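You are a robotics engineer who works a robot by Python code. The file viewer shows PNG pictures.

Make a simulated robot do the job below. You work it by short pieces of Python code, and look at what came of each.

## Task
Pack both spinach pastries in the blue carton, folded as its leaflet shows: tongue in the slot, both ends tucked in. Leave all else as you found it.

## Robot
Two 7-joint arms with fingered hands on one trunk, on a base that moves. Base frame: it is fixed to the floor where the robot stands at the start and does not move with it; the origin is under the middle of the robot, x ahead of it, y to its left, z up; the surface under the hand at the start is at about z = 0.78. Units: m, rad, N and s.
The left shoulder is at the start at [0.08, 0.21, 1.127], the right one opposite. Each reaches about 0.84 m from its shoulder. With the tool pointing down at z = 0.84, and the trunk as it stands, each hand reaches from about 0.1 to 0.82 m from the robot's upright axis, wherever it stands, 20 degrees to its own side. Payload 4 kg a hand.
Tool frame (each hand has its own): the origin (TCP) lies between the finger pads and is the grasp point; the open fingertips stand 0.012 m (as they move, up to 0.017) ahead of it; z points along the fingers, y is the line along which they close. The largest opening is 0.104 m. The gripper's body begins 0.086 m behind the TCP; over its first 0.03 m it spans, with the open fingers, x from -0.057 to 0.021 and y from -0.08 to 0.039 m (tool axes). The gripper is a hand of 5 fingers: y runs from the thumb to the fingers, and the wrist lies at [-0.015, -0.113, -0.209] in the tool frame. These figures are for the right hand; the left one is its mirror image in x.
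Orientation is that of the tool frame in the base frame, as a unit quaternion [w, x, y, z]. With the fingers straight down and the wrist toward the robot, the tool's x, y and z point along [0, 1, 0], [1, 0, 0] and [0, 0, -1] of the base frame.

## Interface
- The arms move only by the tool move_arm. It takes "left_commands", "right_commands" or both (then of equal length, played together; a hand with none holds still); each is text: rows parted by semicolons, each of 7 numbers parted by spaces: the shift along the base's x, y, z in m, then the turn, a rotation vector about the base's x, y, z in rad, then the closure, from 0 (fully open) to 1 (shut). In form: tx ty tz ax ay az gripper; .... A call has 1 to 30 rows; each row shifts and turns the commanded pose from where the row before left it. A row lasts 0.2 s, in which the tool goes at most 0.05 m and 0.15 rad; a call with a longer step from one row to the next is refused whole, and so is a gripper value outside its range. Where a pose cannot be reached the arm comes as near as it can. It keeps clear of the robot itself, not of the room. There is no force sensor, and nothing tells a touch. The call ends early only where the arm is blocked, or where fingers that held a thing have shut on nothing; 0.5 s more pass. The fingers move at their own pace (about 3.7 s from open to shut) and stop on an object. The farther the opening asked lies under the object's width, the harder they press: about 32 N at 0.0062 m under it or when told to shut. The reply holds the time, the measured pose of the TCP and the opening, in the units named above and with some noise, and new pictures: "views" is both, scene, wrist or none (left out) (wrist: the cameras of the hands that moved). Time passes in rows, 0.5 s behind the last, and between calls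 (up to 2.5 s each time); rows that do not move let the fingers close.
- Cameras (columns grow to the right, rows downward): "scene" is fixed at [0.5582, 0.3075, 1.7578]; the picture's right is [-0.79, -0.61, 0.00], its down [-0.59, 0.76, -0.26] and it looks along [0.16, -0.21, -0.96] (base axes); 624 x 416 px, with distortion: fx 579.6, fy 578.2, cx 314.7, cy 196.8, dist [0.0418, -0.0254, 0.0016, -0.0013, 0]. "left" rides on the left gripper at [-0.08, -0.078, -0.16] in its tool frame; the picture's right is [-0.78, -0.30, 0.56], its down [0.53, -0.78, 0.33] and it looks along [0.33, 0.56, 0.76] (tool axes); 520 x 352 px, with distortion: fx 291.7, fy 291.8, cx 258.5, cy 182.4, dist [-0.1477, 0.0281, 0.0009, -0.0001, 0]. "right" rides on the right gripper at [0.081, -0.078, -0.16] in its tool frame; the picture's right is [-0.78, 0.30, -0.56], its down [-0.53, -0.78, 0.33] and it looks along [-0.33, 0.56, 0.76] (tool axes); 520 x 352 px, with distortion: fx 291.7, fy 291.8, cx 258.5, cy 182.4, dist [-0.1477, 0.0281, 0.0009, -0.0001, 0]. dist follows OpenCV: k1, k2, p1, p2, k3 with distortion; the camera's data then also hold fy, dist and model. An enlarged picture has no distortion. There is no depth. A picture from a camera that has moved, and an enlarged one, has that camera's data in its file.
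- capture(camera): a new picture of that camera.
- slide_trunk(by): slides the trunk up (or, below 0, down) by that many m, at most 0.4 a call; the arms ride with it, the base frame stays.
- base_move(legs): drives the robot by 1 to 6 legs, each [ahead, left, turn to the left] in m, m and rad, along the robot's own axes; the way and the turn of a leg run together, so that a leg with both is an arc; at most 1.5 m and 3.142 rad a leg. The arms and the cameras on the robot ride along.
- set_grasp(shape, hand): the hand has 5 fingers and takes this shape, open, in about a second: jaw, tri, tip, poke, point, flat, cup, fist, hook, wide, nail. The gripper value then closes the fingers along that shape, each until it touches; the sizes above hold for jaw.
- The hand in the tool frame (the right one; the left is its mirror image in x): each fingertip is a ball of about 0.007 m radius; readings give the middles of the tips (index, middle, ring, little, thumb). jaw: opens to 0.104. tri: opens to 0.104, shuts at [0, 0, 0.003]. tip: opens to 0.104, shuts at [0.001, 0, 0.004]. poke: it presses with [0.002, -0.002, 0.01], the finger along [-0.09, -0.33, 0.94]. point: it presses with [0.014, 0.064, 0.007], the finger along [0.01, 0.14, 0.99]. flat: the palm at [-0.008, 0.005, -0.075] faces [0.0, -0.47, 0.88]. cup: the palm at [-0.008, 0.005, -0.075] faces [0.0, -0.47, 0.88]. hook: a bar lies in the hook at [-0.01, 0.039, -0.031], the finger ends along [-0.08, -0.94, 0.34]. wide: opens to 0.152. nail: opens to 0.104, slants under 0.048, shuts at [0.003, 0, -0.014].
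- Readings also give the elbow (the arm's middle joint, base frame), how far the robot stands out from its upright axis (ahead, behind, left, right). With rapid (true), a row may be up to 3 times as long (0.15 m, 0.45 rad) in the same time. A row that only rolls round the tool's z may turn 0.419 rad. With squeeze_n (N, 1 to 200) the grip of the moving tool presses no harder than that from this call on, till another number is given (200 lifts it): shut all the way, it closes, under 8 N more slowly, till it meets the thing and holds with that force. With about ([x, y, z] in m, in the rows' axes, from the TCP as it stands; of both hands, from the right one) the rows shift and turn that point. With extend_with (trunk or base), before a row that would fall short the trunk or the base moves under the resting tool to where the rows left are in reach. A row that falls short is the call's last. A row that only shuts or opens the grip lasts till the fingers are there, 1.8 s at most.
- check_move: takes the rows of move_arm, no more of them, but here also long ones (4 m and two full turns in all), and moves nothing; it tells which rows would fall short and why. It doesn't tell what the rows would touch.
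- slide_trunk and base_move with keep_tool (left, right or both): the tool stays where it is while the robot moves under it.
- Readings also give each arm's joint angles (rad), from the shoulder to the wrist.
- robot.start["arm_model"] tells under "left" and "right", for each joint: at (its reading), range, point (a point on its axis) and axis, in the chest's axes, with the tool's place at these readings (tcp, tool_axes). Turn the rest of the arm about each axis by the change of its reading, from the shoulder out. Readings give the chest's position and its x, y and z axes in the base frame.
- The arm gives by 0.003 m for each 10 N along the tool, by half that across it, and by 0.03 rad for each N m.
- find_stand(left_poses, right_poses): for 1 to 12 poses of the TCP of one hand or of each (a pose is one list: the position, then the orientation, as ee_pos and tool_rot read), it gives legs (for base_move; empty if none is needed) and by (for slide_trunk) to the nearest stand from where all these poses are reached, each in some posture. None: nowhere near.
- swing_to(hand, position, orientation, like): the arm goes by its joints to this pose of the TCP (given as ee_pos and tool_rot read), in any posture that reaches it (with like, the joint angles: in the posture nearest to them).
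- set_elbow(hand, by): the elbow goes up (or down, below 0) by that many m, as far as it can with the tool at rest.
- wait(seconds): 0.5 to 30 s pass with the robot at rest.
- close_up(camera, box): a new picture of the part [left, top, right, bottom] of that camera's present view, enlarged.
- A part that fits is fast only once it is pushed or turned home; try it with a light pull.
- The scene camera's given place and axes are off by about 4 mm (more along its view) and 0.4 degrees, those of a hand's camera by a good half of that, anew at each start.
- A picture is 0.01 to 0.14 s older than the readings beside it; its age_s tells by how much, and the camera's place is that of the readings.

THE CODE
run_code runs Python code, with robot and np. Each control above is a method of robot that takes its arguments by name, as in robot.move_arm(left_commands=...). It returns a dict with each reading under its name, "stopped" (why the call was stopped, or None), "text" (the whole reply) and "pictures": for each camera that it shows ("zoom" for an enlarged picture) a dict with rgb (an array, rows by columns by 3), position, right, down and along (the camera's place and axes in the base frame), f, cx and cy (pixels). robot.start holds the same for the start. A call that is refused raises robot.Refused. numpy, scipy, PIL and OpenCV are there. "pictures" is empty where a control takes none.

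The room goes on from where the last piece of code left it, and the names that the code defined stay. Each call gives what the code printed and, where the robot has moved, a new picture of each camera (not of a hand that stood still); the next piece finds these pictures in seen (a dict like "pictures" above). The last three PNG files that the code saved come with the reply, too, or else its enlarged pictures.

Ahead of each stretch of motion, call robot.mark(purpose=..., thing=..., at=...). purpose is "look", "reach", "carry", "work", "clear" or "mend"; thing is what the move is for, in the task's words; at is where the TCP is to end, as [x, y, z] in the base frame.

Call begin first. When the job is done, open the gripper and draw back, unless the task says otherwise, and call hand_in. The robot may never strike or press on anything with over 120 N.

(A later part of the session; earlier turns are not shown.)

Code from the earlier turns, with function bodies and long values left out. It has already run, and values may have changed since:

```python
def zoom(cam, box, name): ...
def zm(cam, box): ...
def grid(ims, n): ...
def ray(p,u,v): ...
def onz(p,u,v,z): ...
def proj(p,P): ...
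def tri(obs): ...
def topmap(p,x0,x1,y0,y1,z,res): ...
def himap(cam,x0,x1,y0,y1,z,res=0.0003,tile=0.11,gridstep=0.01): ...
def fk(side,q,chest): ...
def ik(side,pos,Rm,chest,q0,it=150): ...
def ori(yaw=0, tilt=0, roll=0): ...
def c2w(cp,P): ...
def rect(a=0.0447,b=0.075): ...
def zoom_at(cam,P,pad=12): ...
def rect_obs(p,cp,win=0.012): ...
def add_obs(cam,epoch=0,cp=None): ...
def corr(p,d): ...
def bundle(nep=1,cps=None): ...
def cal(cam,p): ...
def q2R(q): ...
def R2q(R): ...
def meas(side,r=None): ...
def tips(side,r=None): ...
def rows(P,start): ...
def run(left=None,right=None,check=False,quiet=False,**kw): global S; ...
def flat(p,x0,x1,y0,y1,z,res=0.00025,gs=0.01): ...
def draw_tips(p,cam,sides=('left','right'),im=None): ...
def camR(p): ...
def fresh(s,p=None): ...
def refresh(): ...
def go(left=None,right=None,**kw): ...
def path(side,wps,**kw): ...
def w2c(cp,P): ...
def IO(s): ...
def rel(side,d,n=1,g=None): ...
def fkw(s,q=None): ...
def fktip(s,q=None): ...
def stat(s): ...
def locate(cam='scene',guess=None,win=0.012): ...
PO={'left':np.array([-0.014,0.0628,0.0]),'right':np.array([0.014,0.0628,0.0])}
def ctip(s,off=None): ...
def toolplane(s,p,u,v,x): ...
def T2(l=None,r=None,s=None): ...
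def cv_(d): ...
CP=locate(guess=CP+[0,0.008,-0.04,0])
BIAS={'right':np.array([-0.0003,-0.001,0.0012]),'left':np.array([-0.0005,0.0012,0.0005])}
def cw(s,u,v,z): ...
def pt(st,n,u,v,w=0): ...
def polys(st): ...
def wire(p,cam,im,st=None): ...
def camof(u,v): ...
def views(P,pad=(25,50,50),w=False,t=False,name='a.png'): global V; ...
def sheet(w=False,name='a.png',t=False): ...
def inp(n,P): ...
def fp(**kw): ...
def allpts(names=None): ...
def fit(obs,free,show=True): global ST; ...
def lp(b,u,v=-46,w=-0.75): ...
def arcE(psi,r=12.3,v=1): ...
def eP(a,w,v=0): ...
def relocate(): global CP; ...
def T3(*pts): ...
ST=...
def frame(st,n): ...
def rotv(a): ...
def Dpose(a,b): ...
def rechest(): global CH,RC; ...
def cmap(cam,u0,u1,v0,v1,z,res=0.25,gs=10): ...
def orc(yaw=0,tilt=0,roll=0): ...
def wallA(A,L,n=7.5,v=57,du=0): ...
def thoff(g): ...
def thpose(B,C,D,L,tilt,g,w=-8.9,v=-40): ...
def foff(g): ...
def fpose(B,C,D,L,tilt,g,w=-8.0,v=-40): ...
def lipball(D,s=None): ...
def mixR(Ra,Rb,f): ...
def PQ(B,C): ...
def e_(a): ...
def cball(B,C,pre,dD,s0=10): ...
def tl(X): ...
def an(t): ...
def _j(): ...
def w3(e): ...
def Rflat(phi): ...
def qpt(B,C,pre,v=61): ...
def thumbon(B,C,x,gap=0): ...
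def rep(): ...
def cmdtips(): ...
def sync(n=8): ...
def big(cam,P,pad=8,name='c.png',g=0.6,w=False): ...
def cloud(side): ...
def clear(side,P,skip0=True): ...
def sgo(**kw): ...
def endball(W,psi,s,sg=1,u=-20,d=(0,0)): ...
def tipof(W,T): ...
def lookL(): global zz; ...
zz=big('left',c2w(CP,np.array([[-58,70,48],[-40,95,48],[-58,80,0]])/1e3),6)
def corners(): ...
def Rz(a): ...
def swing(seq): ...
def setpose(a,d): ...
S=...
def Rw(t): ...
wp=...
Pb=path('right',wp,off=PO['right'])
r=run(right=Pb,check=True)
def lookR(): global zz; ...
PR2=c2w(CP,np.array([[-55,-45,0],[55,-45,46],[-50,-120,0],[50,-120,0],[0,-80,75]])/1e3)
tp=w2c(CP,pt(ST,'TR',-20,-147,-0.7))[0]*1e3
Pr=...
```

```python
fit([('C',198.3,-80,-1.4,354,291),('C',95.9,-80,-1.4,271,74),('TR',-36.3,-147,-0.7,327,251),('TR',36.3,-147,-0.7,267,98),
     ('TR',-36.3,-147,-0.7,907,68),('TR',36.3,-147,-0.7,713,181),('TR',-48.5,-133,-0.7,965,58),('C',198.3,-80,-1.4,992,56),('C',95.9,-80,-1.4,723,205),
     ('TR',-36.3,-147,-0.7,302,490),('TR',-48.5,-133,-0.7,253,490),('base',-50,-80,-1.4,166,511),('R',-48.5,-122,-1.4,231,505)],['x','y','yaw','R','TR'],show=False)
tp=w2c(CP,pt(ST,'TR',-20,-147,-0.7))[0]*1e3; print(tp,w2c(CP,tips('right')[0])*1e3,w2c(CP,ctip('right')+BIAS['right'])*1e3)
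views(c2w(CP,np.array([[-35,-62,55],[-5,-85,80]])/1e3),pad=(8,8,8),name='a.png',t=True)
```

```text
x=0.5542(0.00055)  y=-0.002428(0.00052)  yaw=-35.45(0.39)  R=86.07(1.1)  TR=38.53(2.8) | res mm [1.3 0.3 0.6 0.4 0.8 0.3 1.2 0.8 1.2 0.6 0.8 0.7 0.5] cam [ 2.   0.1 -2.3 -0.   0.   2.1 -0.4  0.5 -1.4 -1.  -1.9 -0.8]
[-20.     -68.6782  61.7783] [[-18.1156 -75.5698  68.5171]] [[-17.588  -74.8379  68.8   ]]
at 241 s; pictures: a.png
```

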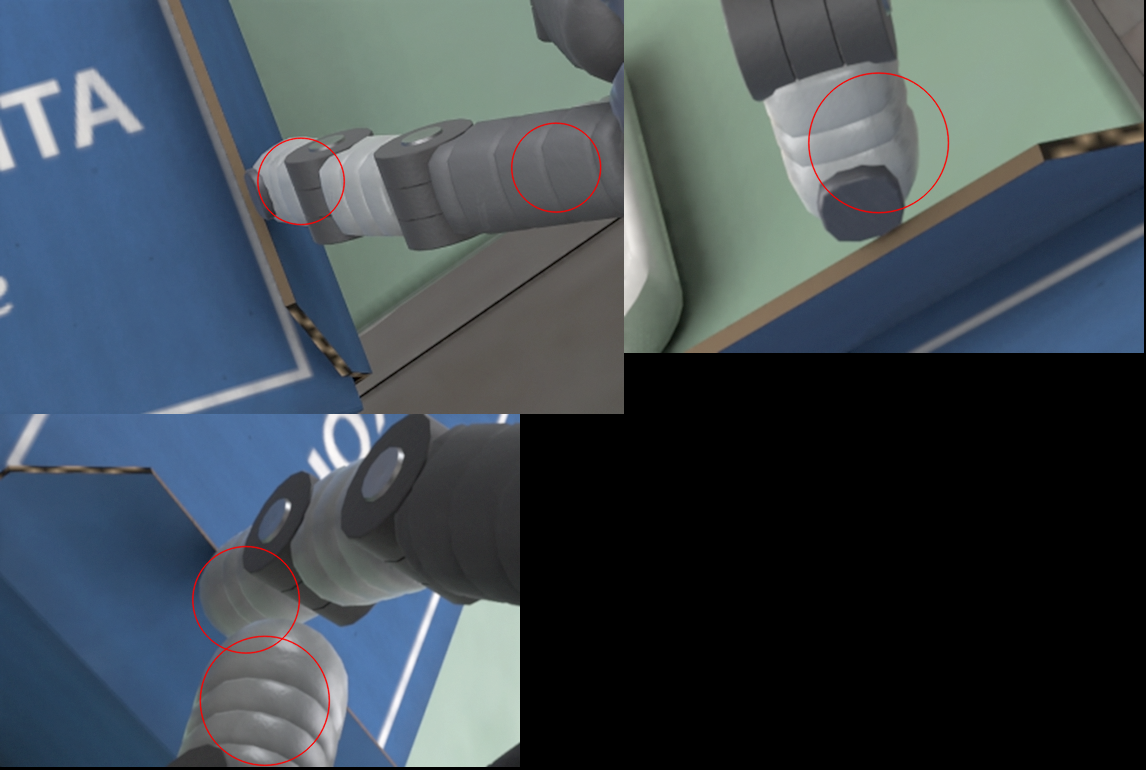

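```python
Pr=path('right',[(cw('right',-18,v,z),None,None,0.004) for v,z in ((-70.3,68.8),(-71,66),(-72.5,63))],off=PO['right'])
robot.mark(purpose='work',thing='right tuck of the blue carton',at=list(map(float,Pr[-1][0])))
sgo(right=Pr); ST.update(R=80,TR=53); lookR()
views(c2w(CP,np.array([[-35,-62,50],[-5,-85,75]])/1e3),pad=(8,8,8),name='c.png',t=True); views(PR2,pad=(20,20,20),name='a.png')
```

```text
right t 242.2 cmd tip [ 0.4977 -0.052   0.8431] | cam-cmd [-0.2  2.  -1.3] | fk-cmd [-0.7  1.8  0.3] | idx [0.014, 0.063, 0.0003] th [0.018, 0.0311, -0.0264] w 0.0959 chest [-1.3 -1.2 -1.1]
right [[ -18.6  -71.7   60.6]
 [ -33.1 -100.7   86.9]] cmd [[-18.  -72.5  63. ]]
at 242 s; pictures: scene, right, b.png, c.png, a.png
```

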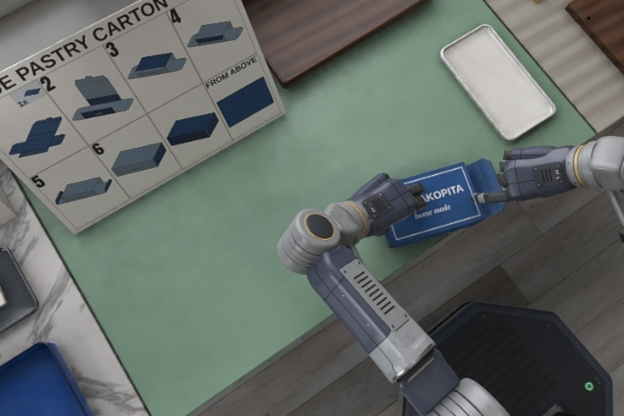

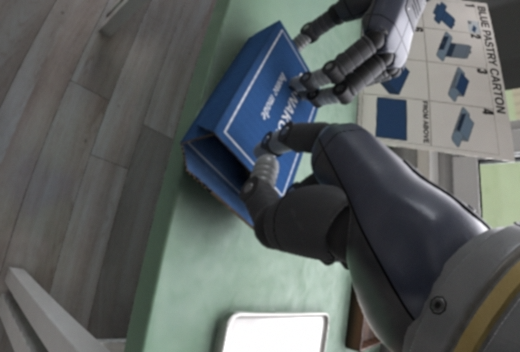

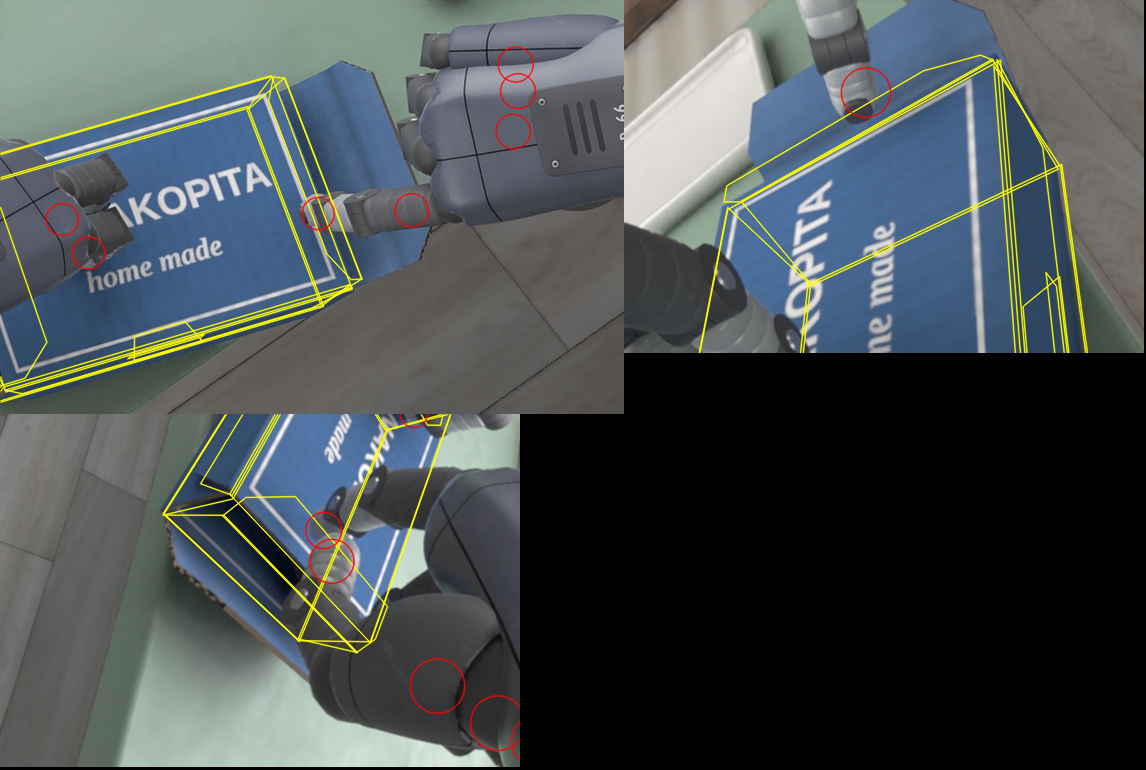

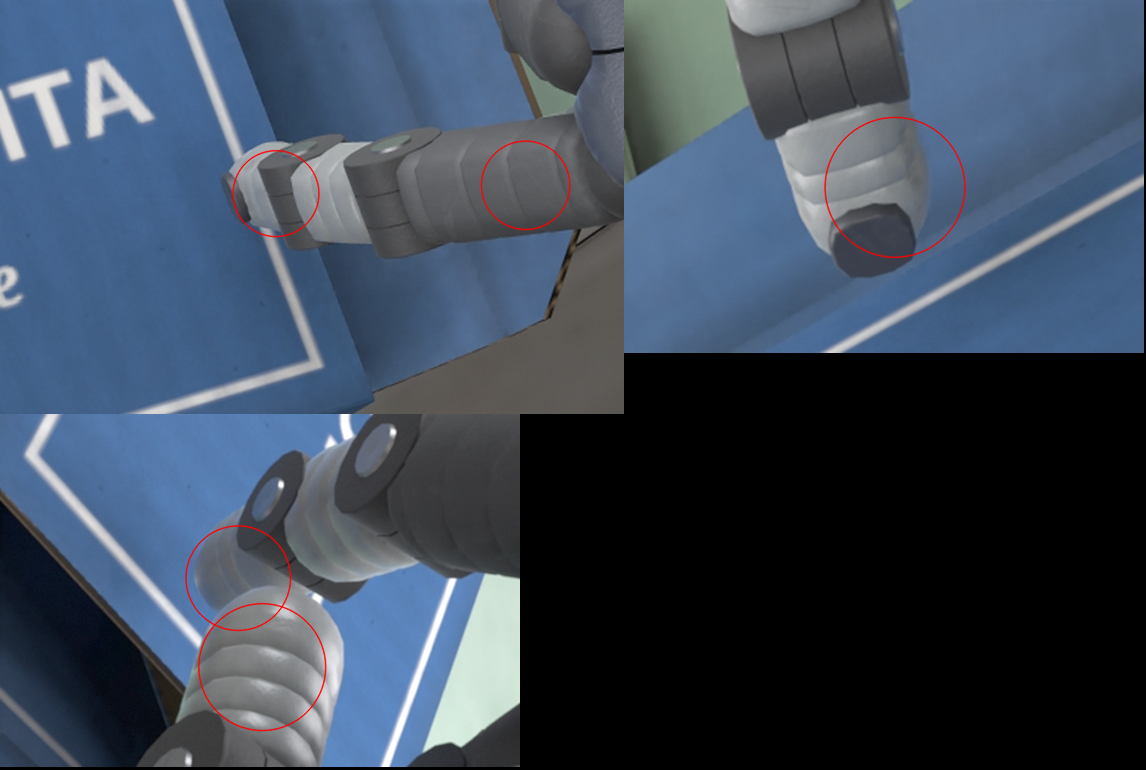

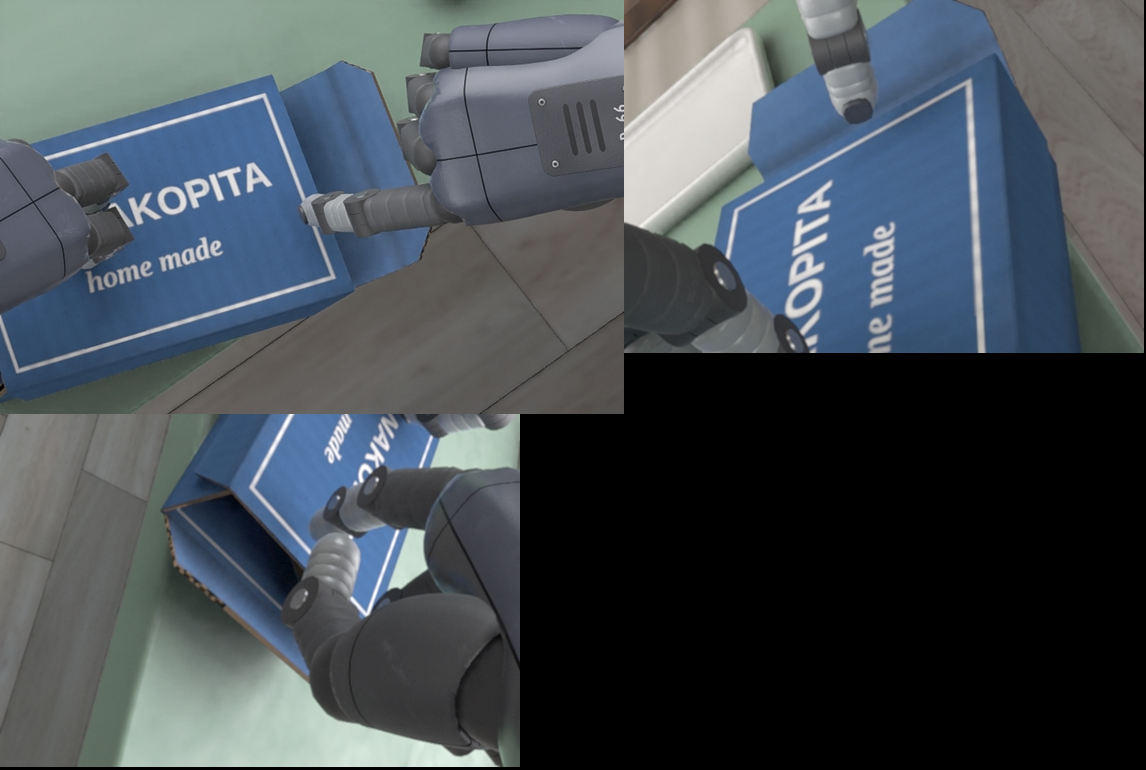

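```python
ST.update(R=41,TR=18)
fit([('C',198.3,-80,-1.4,354,291),('C',95.9,-80,-1.4,272,74),('TR',-48.5,-133,-0.7,421,260),('TR',36.3,-147,-0.7,373,72),('TR',48.5,-133,-0.7,342,60),
     ('TR',36.3,-147,-0.7,751,103),('TR',48.5,-133,-0.7,748,156),('TR',-48.5,-133,-0.7,984,12),('C',198.3,-80,-1.4,995,53),('C',95.9,-80,-1.4,723,205),
     ('TR',-36.3,-147,-0.7,224,604),('TR',-48.5,-133,-0.7,174,565),('base',-50,-80,-1.4,162,511)],['x','y','yaw','R','TR'],show=False)
W0,T0=ST['R'],ST['TR']
wp=[(cw('right',-19,-92,72),Rw(0),None),(cw('right',-20,-122,68),Rw(-8),None),(cw('right',-20,-141,55),Rw(-16),None),(cw('right',*endball(W0,W0+T0,21,sg=-1,d=(5,-1))),Rw(-24),None)]
wp+=[(cw('right',*endball(W,W+T,22,sg=-1)),Rw(-25),None,0.017) for W,T in ((52,T0+3),(64,T0+6),(75,T0+9),(85,T0+12))]
wp+=[(cw('right',-20,-73.5,64),None,None,0.004)]
Pr=path('right',wp,off=PO['right']); clear('right',Pr)
r=run(right=Pr,check=True)
if 'every row is in reach' in r['text']:
    robot.mark(purpose='mend',thing='right tuck of the blue carton',at=list(map(float,Pr[-1][0])))
    sgo(right=Pr); ST.update(R=85,TR=42); lookR()
    views(c2w(CP,np.array([[-35,-62,50],[-5,-85,75]])/1e3),pad=(8,8,8),name='c.png',t=True); views(PR2,pad=(20,20,20),name='a.png')
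```

```text
x=0.5536(0.00056)  y=-0.002782(0.0005)  yaw=-35.22(0.32)  R=44.32(1.4)  TR=21.36(3.6) | res mm [1.5 0.3 0.5 0.9 0.7 1.  1.1 0.7 1.  1.2 0.8 3.2 2.1] cam [ 0.4  0.2  0.2  1.9  3.2  2.6  1.5  2.8 -0.  -0.3 -2.3 -1.9]
[-18. -93.  71.] t66(0) f64(0) b21(0)
[ -19. -123.   67.] t62(0) f60(0) b41(0)
[ -19. -142.   54.] t49(0) f47(0) b55(0)
[ -19. -132.   43.] t37(0) f36(0) b45(0)
[ -19. -119.   51.] t46(0) f44(0) b33(0)
[ -19. -106.   58.] t53(0) f51(0) b22(0)
[-19. -93.  62.] t57(0) f55(0) b14(0)
[-19. -81.  63.] t58(0) f56(0) b10(0)
[-19. -78.  63.] t58(0) f56(0) b10(0)
[-19. -74.  63.] t58(0) f56(0) b10(0)
every row is in reach
right fingertips at the last pose, as now bent (base frame): [[0.494, -0.052, 0.844], [0.441, -0.125, 0.867], [0.446, -0.139, 0.875], [0.452, -0.148, 0.882], [0.46, -0.075, 0.851]]
right t 244.7 cmd tip [ 0.4937 -0.056   0.8411] | cam-cmd [-2.  -1.5 -0.4] | fk-cmd [-1.5  0.9  1.7] | idx [0.013, 0.0581, 0.0017] th [0.018, 0.0311, -0.0264] w 0.0959 chest [-0.8 -1.2 -0.2]
right [[ -19.   -80.4   59.5]
 [ -34.7 -114.9   69.6]] cmd [[-20.  -73.5  64. ]]
at 245 s; pictures: scene, right, b.png, c.png, a.png
```

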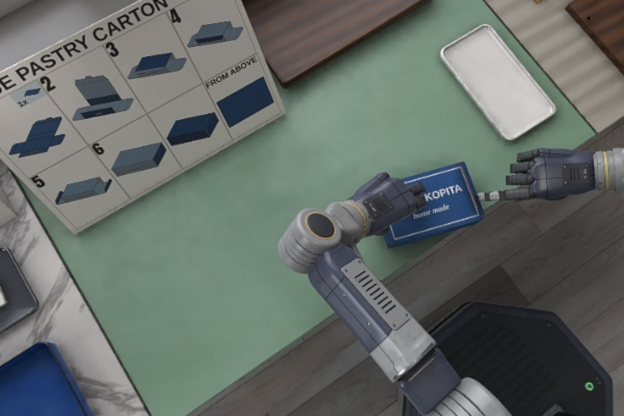

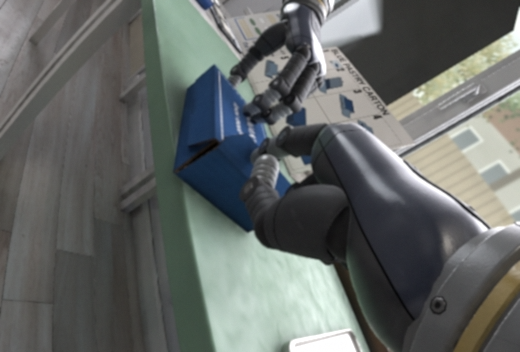

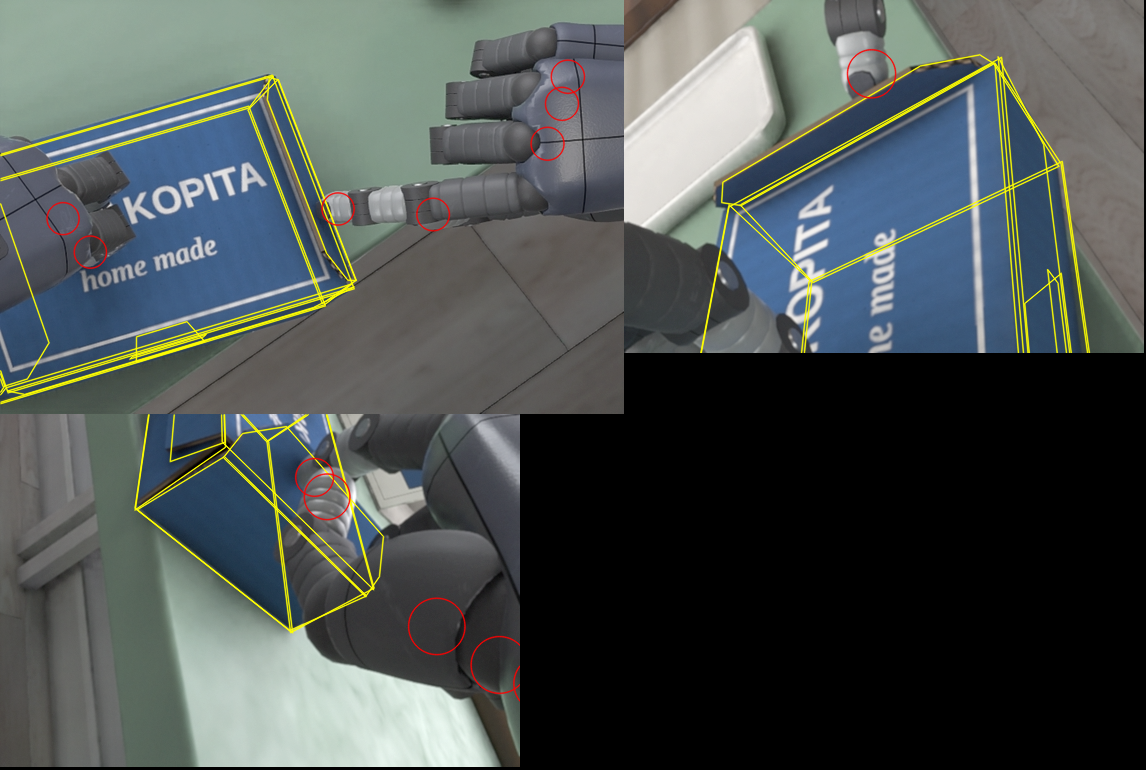

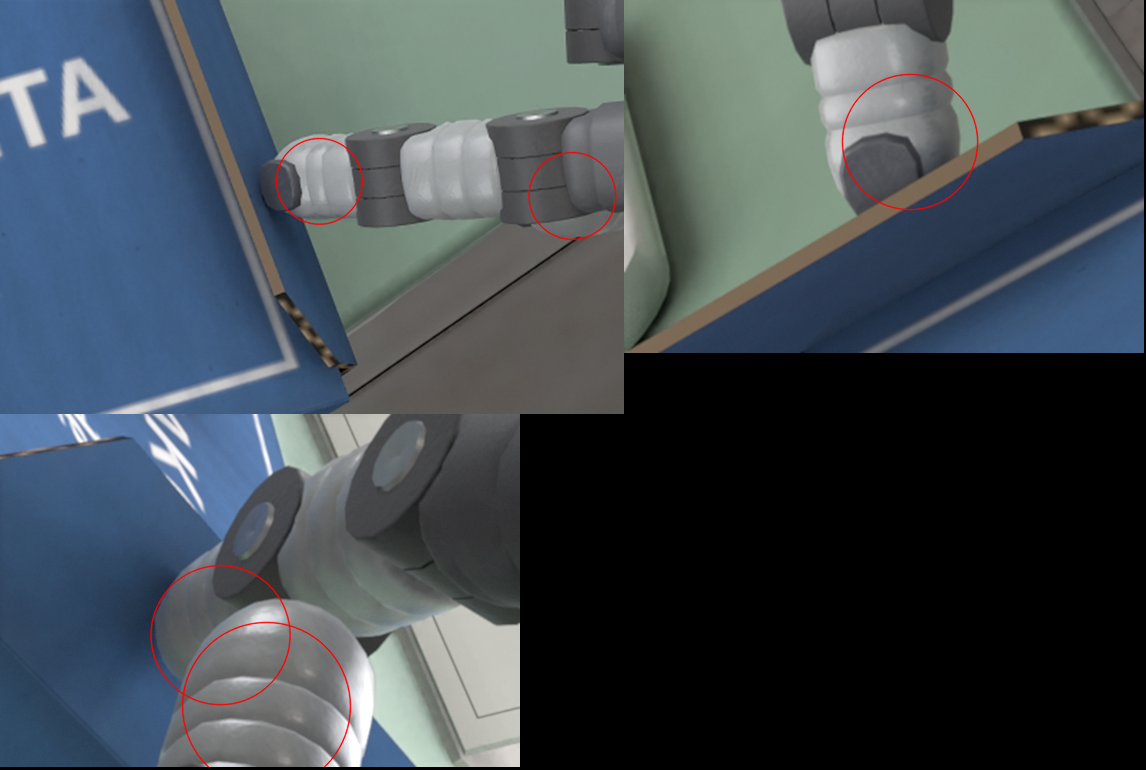

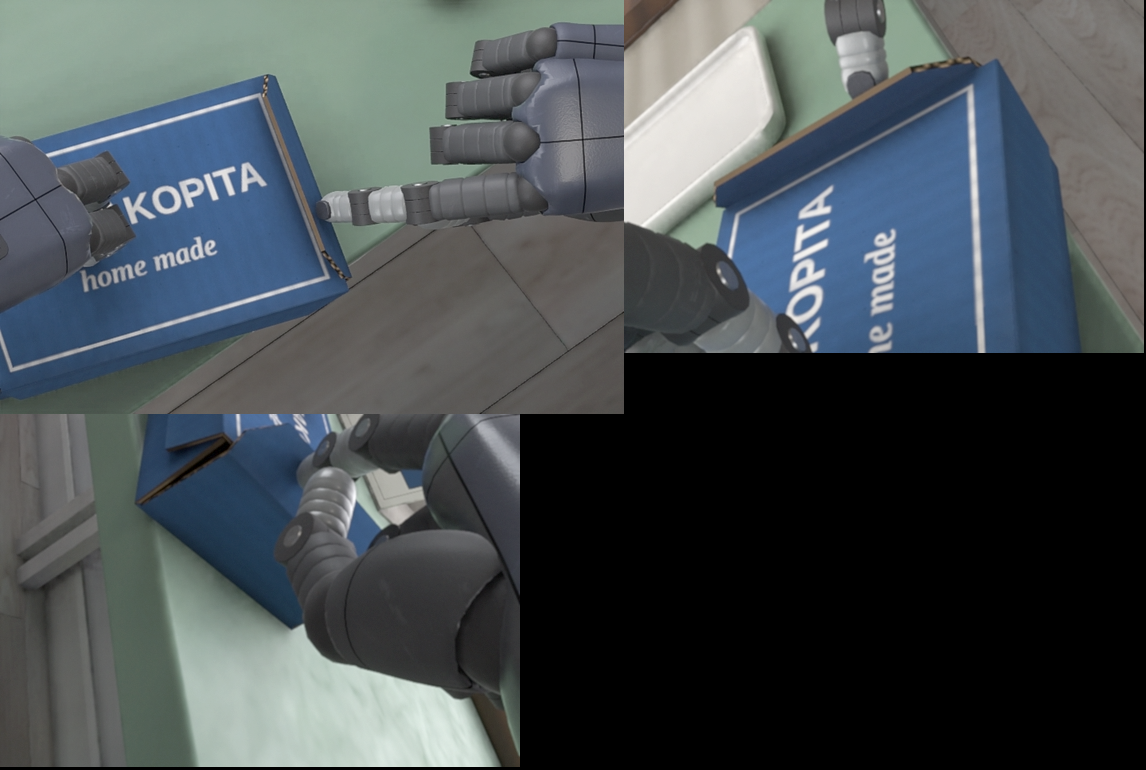

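```python
fit([('C',198.3,-80,-1.4,348,292),('C',95.9,-80,-1.4,266,75),('TR',-36.3,-147,-0.7,324,252),('TR',36.3,-147,-0.7,264,98),
     ('TR',-36.3,-147,-0.7,910,70),('TR',36.3,-147,-0.7,715,183),('C',198.3,-80,-1.4,997,59),('C',95.9,-80,-1.4,725,208),
     ('base',-50,-80,-1.4,135,501)],['x','y','yaw','TR'],show=False)
Pr=path('right',[(cw('right',-20,v,z),Rw(-24),None,0.016) for v,z in ((-88,63),(-102,62),(-115,61),(-127,61.5))],off=PO['right'])
robot.mark(purpose='mend',thing='right tuck of the blue carton',at=list(map(float,Pr[-1][0])))
sgo(right=Pr); ST.update(R=44,TR=21); lookR()
views(c2w(CP,np.array([[-35,-110,40],[-5,-135,70]])/1e3),pad=(8,8,8),name='c.png',t=True); views(PR2,pad=(20,20,20),name='a.png')
```

```text
x=0.5559(0.00056)  y=-0.0006888(0.00052)  yaw=-35.62(0.4)  TR=39.25(1.2) | res mm [1.1 0.4 0.6 0.5 1.3 0.6 0.7 1.1 0.1] cam [ 1.  -0.1 -0.8 -0.9 -0.7  0.8 -0.5  0.7 -0.1 -1.  -0.7 -0.3]
right t 246.1 cmd tip [ 0.465  -0.0923  0.8421] | cam-cmd [ 0.8 -1.3  2. ] | fk-cmd [-0.8  0.5  2.7] | idx [0.015, 0.0632, -0.0004] th [0.018, 0.0311, -0.0264] w 0.0 chest [ 0.1 -2.5 -1. ]
right [[ -19.  -128.    63. ]
 [ -32.5 -166.5   70.2]] cmd [[ -20.  -127.    61.5]]
at 246 s; pictures: scene, right, b.png, c.png, a.png
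```

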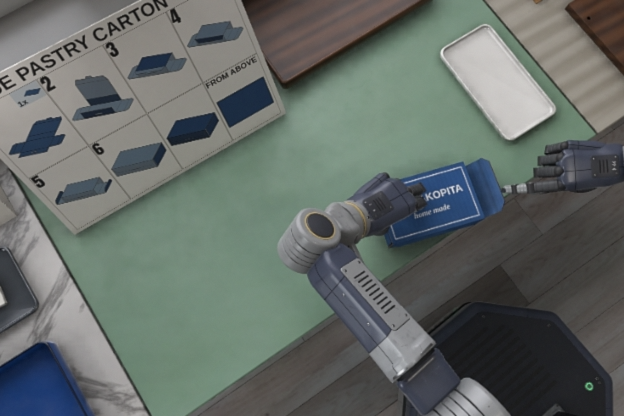

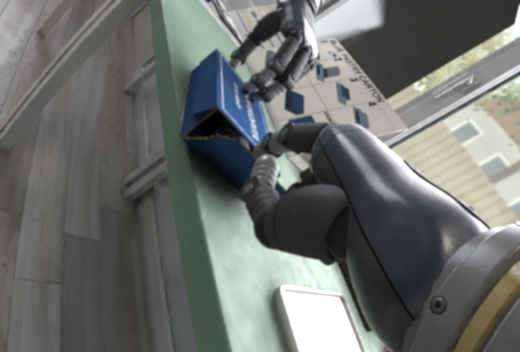

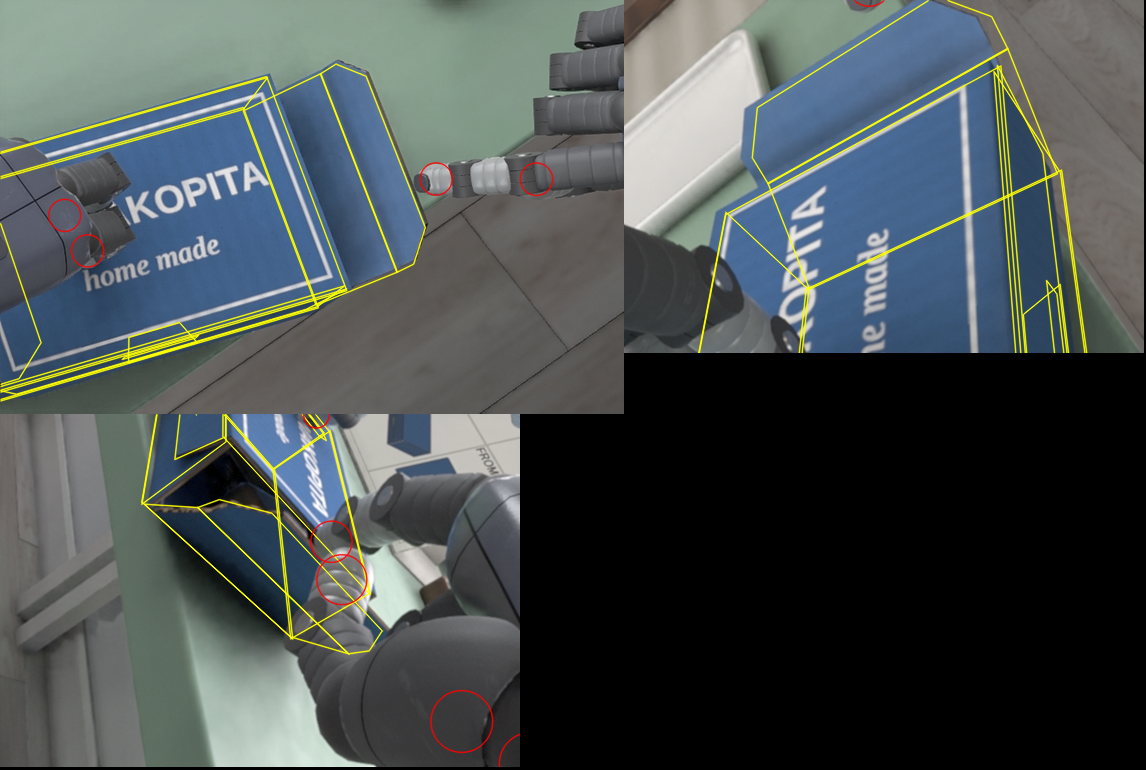

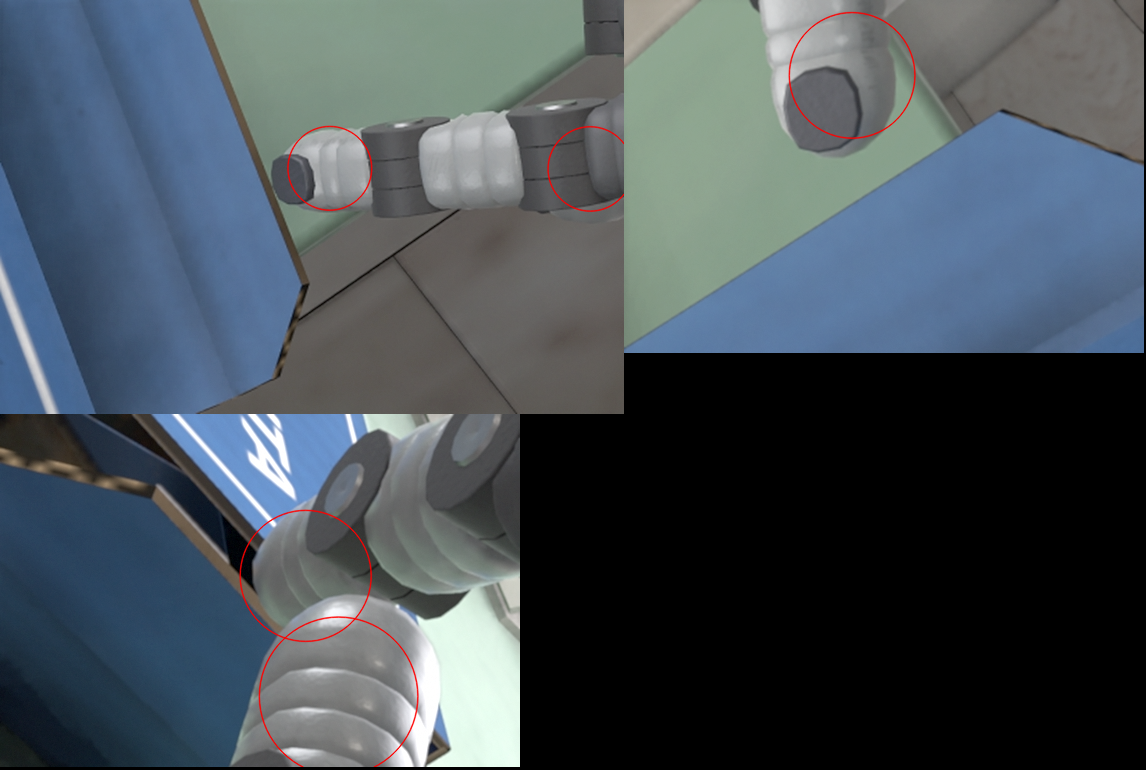

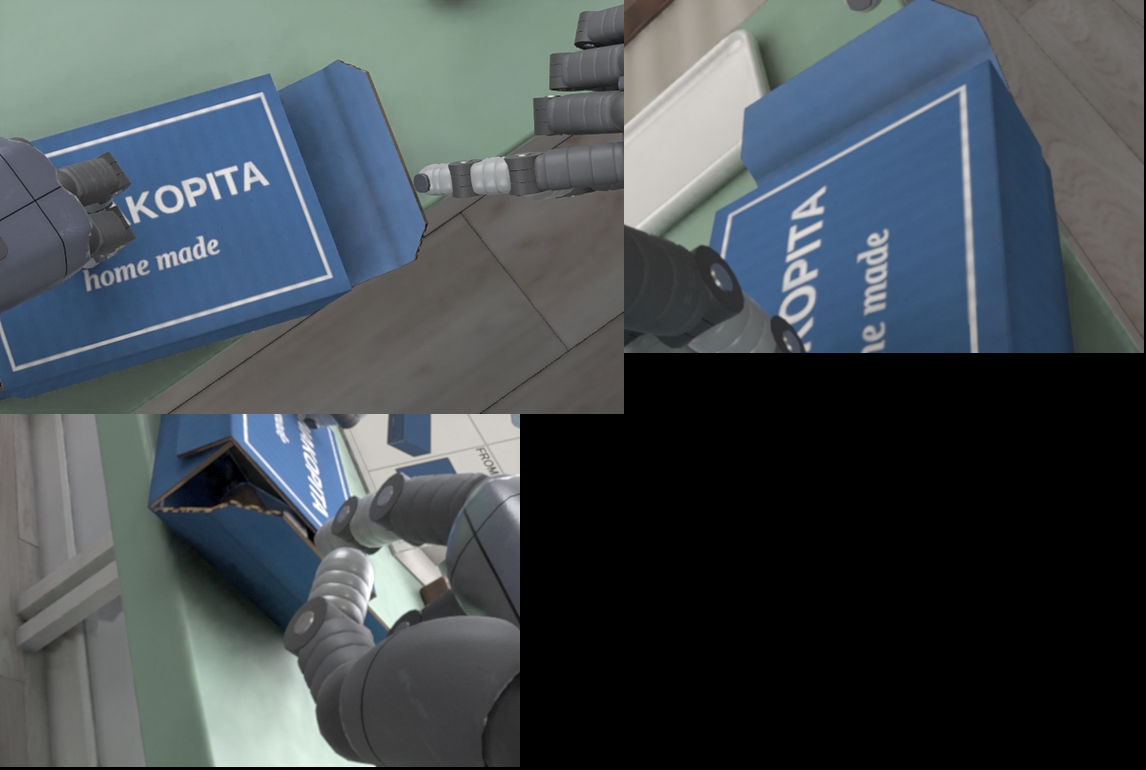

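```python
fit([('C',198.3,-80,-1.4,351,291),('C',95.9,-80,-1.4,269,73),('TR',-48.5,-133,-0.7,417,259),('TR',36.3,-147,-0.7,367,72),('TR',48.5,-133,-0.7,338,60),('TR',-36.3,-147,-0.7,427,224),
     ('TR',36.3,-147,-0.7,744,108),('TR',48.5,-133,-0.7,741,162),('TR',-48.5,-133,-0.7,978,17),('C',198.3,-80,-1.4,989,59),('C',95.9,-80,-1.4,716,211),
     ('TR',-36.3,-147,-0.7,282,514),('TR',-48.5,-133,-0.7,229,503),('base',-50,-80,-1.4,150,508),('C',198.3,-80,-1.4,232,436)],['x','y','yaw','R','TR'],show=False)
W0,T0=ST['R'],ST['TR']; print(tipof(W0,T0), w2c(CP,ctip('right')+BIAS['right'])*1e3)
ob=7.3*e_(55)
Wp=[tipof(W,T)+ob+np.array(d) for W,T,d in ((W0,T0,(0,0)),(W0,35,(0,-2)),(W0,50,(0.5,-3.3)),(W0+1,65,(1,-3)),(W0+3,80,(1.2,-2.6)),(W0+5,95,(1.2,-2.4)))]
print(np.array(Wp).round(1))
Pr=path('right',[(cw('right',-20,-v,z),None,None,0.0045) for v,z in Wp],off=PO['right'])
robot.mark(purpose='work',thing='right tuck of the blue carton',at=list(map(float,Pr[-1][0])))
sgo(right=Pr); ST.update(R=W0+5,TR=95); lookR()
views(c2w(CP,np.array([[-35,-75,30],[-5,-110,60]])/1e3),pad=(8,8,8),name='c.png',t=True); views(PR2,pad=(20,20,20),name='a.png')
```

```text
x=0.5545(0.00053)  y=-0.001891(0.00048)  yaw=-34.96(0.3)  R=45.31(1.2)  TR=21.73(3.3) | res mm [1.8 0.2 0.6 0.5 0.7 0.2 0.8 1.2 0.5 0.7 0.8 0.3 0.3 1.3 0.8] cam [ 1.2 -0.3  0.3  2.4  3.9  2.3 -1.4  0.5 -1.1 -0.4 -4.7  1. ]
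[119.2886  52.1786] [[ -21.0335 -125.0039   61.5   ]]
[[123.5  58.2]
 [117.9  57.8]
 [111.9  56.7]
 [105.1  55.9]
 [ 97.8  53.7]
 [ 91.7  49.4]]
right t 248.8 cmd tip [ 0.485  -0.0656  0.8301] | cam-cmd [ 0.2 -1.   0.8] | fk-cmd [-0.9  1.3  2.3] | idx [0.015, 0.0632, -0.0004] th [0.018, 0.0311, -0.0264] w 0.0 chest [ 0.  -2.5 -1. ]
right [[ -19.7  -92.8   49.6]
 [ -33.7 -131.1   56.9]] cmd [[-20.  -91.7  49.4]]
at 249 s; pictures: scene, right, b.png, c.png, a.png
```

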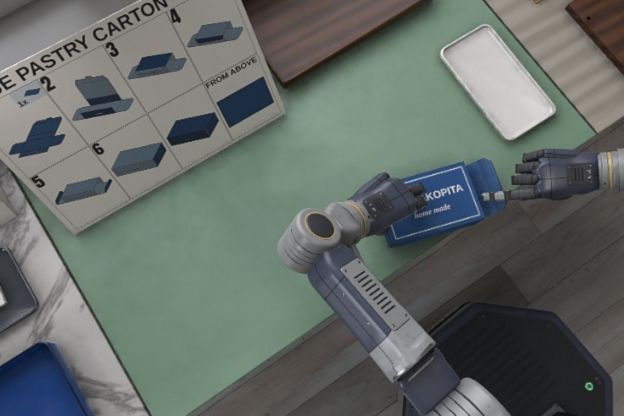

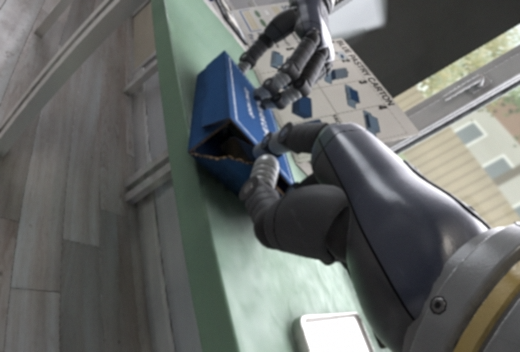

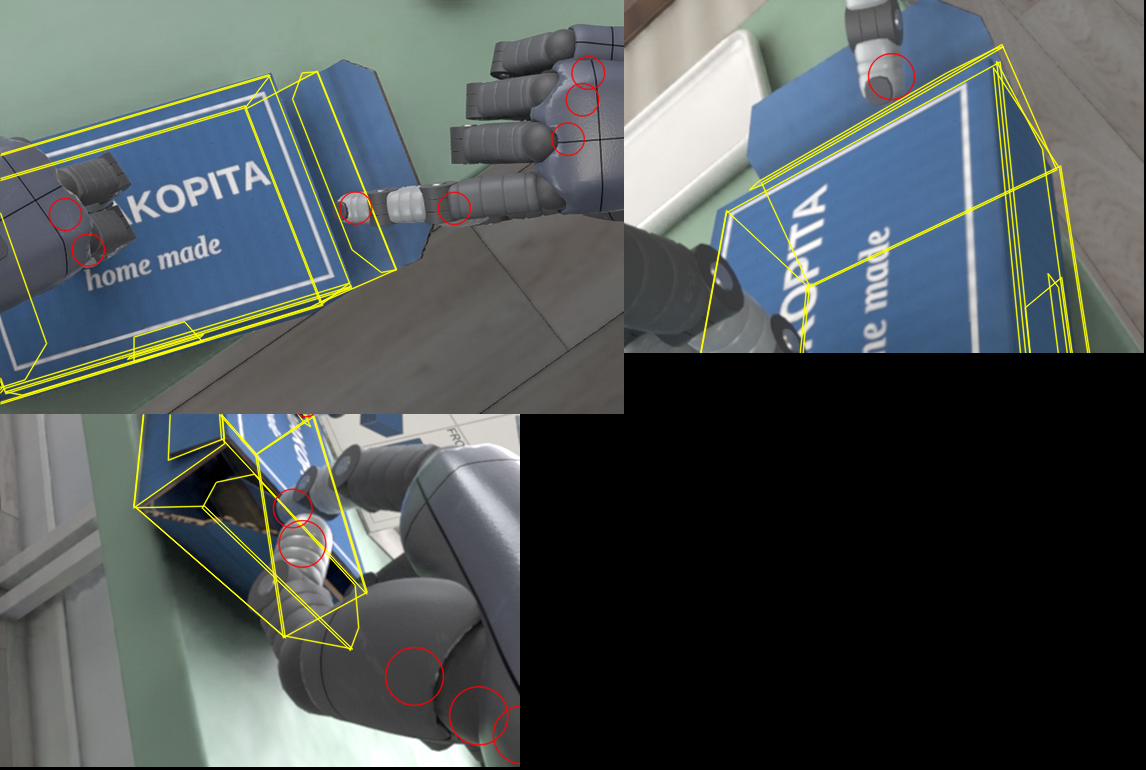

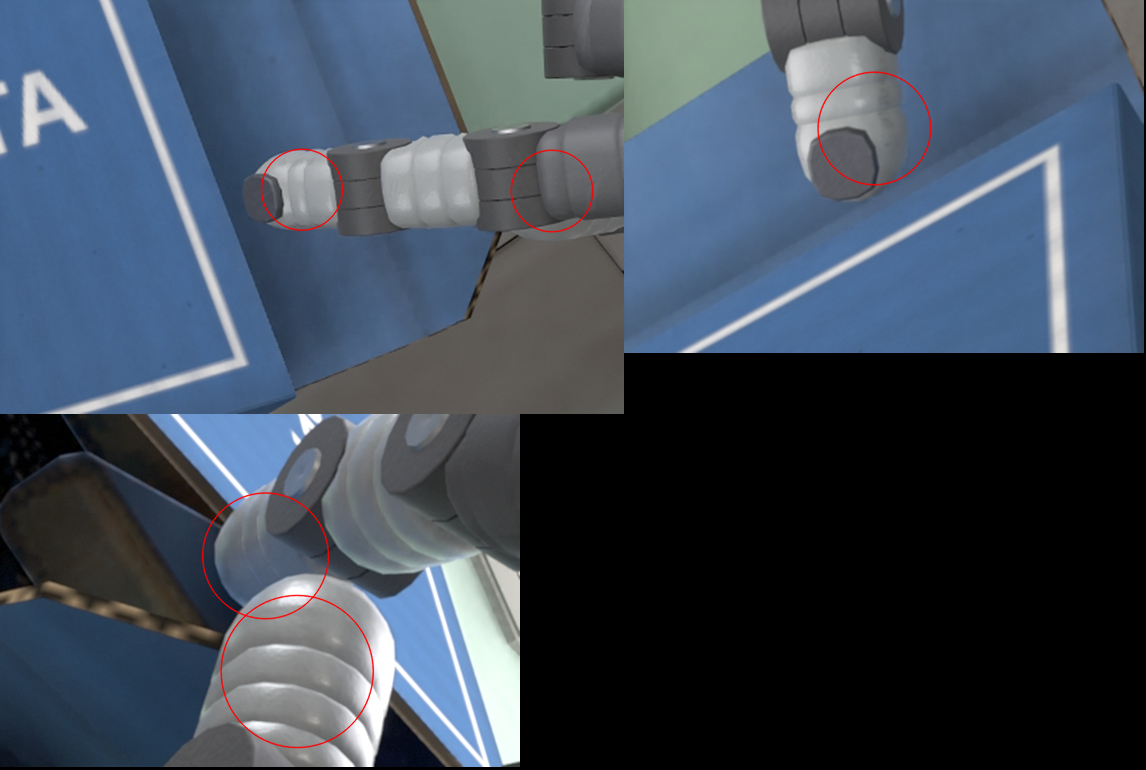

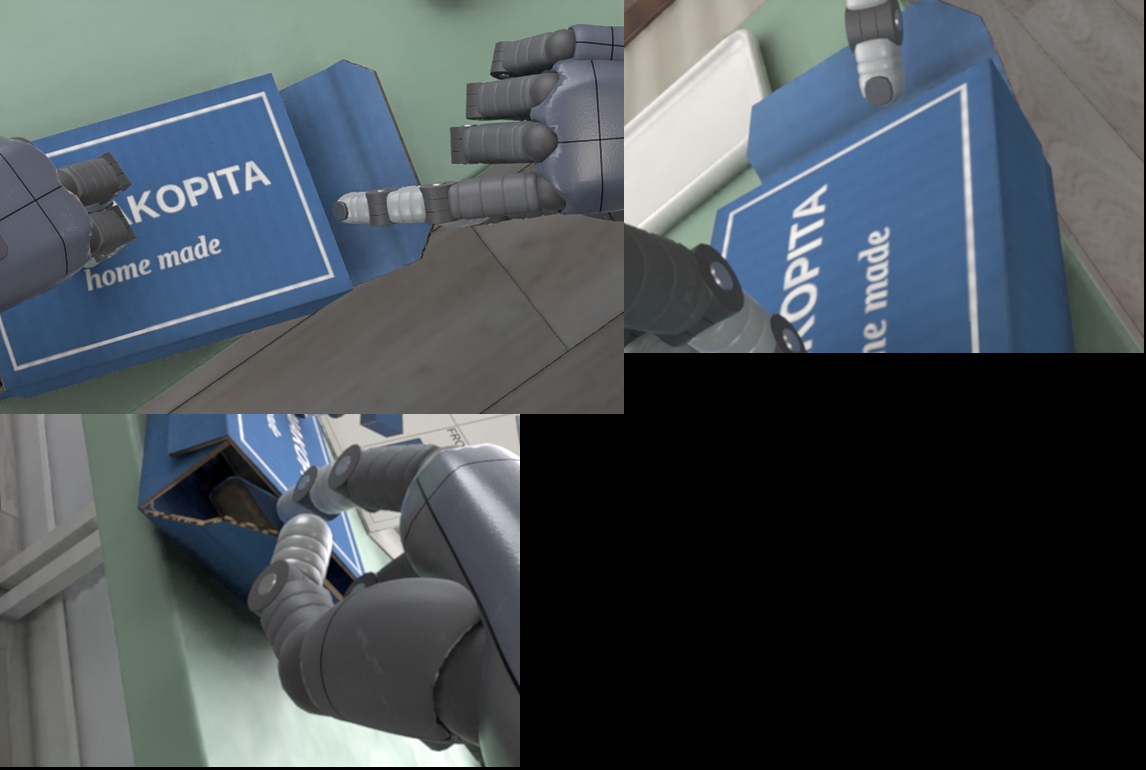

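```python
Pr=path('right',[(cw('right',-20,-v,z),None,None,0.022) for v,z in ((101,61),(120,67),(130,62),(129,58))],off=PO['right'])
robot.mark(purpose='mend',thing='right tuck of the blue carton',at=list(map(float,Pr[-1][0])))
sgo(right=Pr); ST.update(R=44,TR=21)
PE=c2w(CP,np.array([[-40,-108,40],[-5,-135,66]])/1e3)
views(PE,pad=(8,8,8),name='a.png',t=False); sheet(True,'b.png',True)
```

```text
right t 249.9 cmd tip [ 0.4636 -0.0962  0.8386] | cam-cmd [-0.1 -0.6  0.1] | fk-cmd [-2.4  0.6  2.1] | idx [0.015, 0.0632, -0.0004] th [0.018, 0.0311, -0.0264] w 0.0 chest [ 0.1 -2.8 -0.5]
at 250 s; pictures: scene, right, a.png, b.png
```

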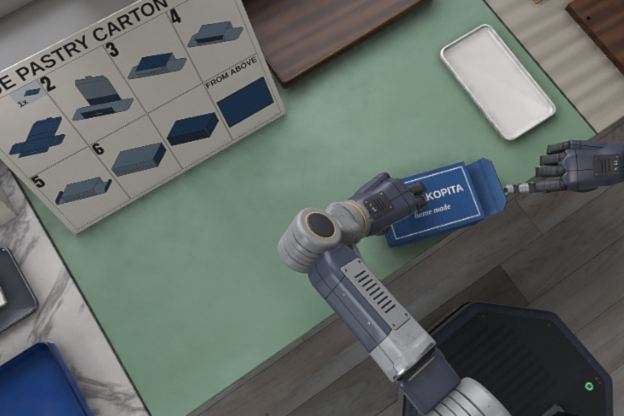

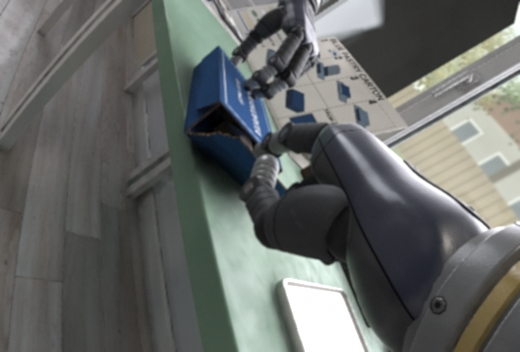

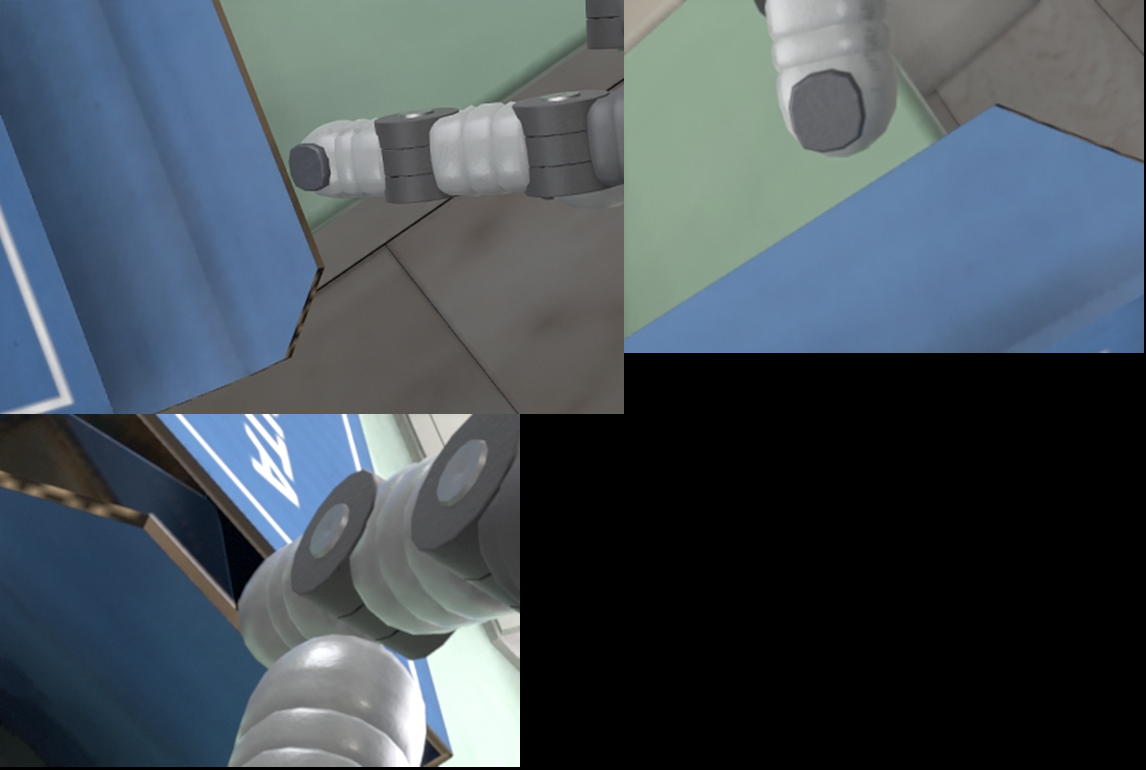

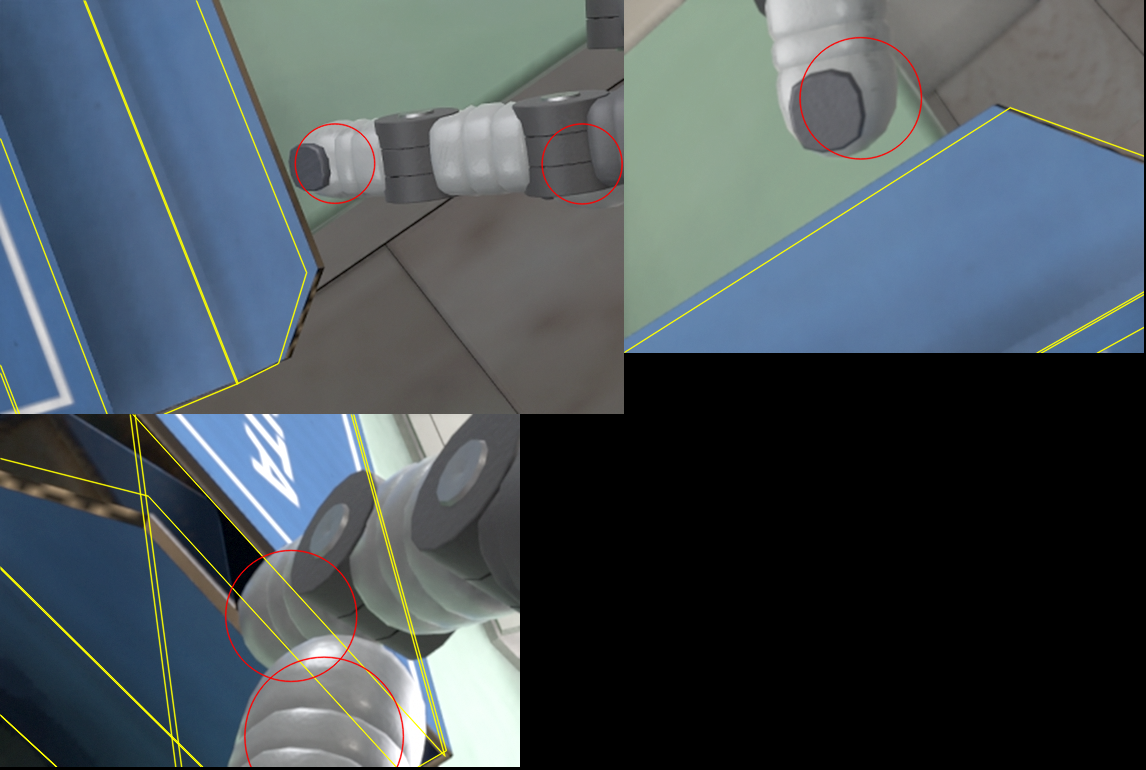

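```python
lookR()
print(PR2)
print(S['text'])
```

```text
right [[ -20.2 -129.9   57.5]
 [ -34.1 -168.3   64.7]] cmd [[ -20. -129.   58.]]
[[ 0.4818 -0.0124  0.7812]
 [ 0.5732 -0.0735  0.8272]
 [ 0.4443 -0.0775  0.7812]
 [ 0.5274 -0.1331  0.7812]
 [ 0.5081 -0.072   0.8562]]
clock: 249.9
left_ee_pos: [0.5819, 0.0501, 0.8306]
left_tool_rot: [0.123, 0.979, -0.16, -0.022]
left_grip_width: 0.0498
left_shape: tri
left_fingertips: [[-0.0094, 0.0311, 0.0041], [0.0093, 0.0318, 0.0026], [0.0252, -0.0074, -0.055], [0.0369, -0.008, -0.0618], [-0.0002, -0.0334, 0.0039]]
left_joint angles: [0.059, 0.548, -0.024, 0.937, 0.904, -1.606, -1.707]
left_elbow: [0.3541, 0.2625, 1.0102]
right_ee_pos: [0.4348, -0.1521, 0.8147]
right_tool_rot: [0.217, 0.358, 0.894, 0.161]
right_grip_width: 0.0
right_shape: point
right_fingertips: [[0.015, 0.0632, -0.0004], [-0.0087, -0.0071, -0.0568], [-0.0252, -0.0104, -0.0629], [-0.0364, -0.0105, -0.0667], [0.018, 0.0311, -0.0264]]
right_joint angles: [-1.056, -0.545, 0.897, 1.573, 1.731, -0.723, -1.894]
right_elbow: [-0.0127, -0.2275, 1.0278]
right joints allow a turn about the tool's z of: [3.142, -1.222]
trunk travel left (down, up): [-0.652, 0.188]
robot x, y, heading: [0.0905, 0.1071, -0.251]
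stands out: [0.561, 0.27, 0.28, 0.409]
chest position: [0.0899, 0.1024, 1.2769]
chest axes: [[0.9688, -0.2479, -0.0013], [0.2479, 0.9688, 0.0002], [0.0012, -0.0006, 1.0]]
at 250 s; pictures: a.png, b.png, c.png
```

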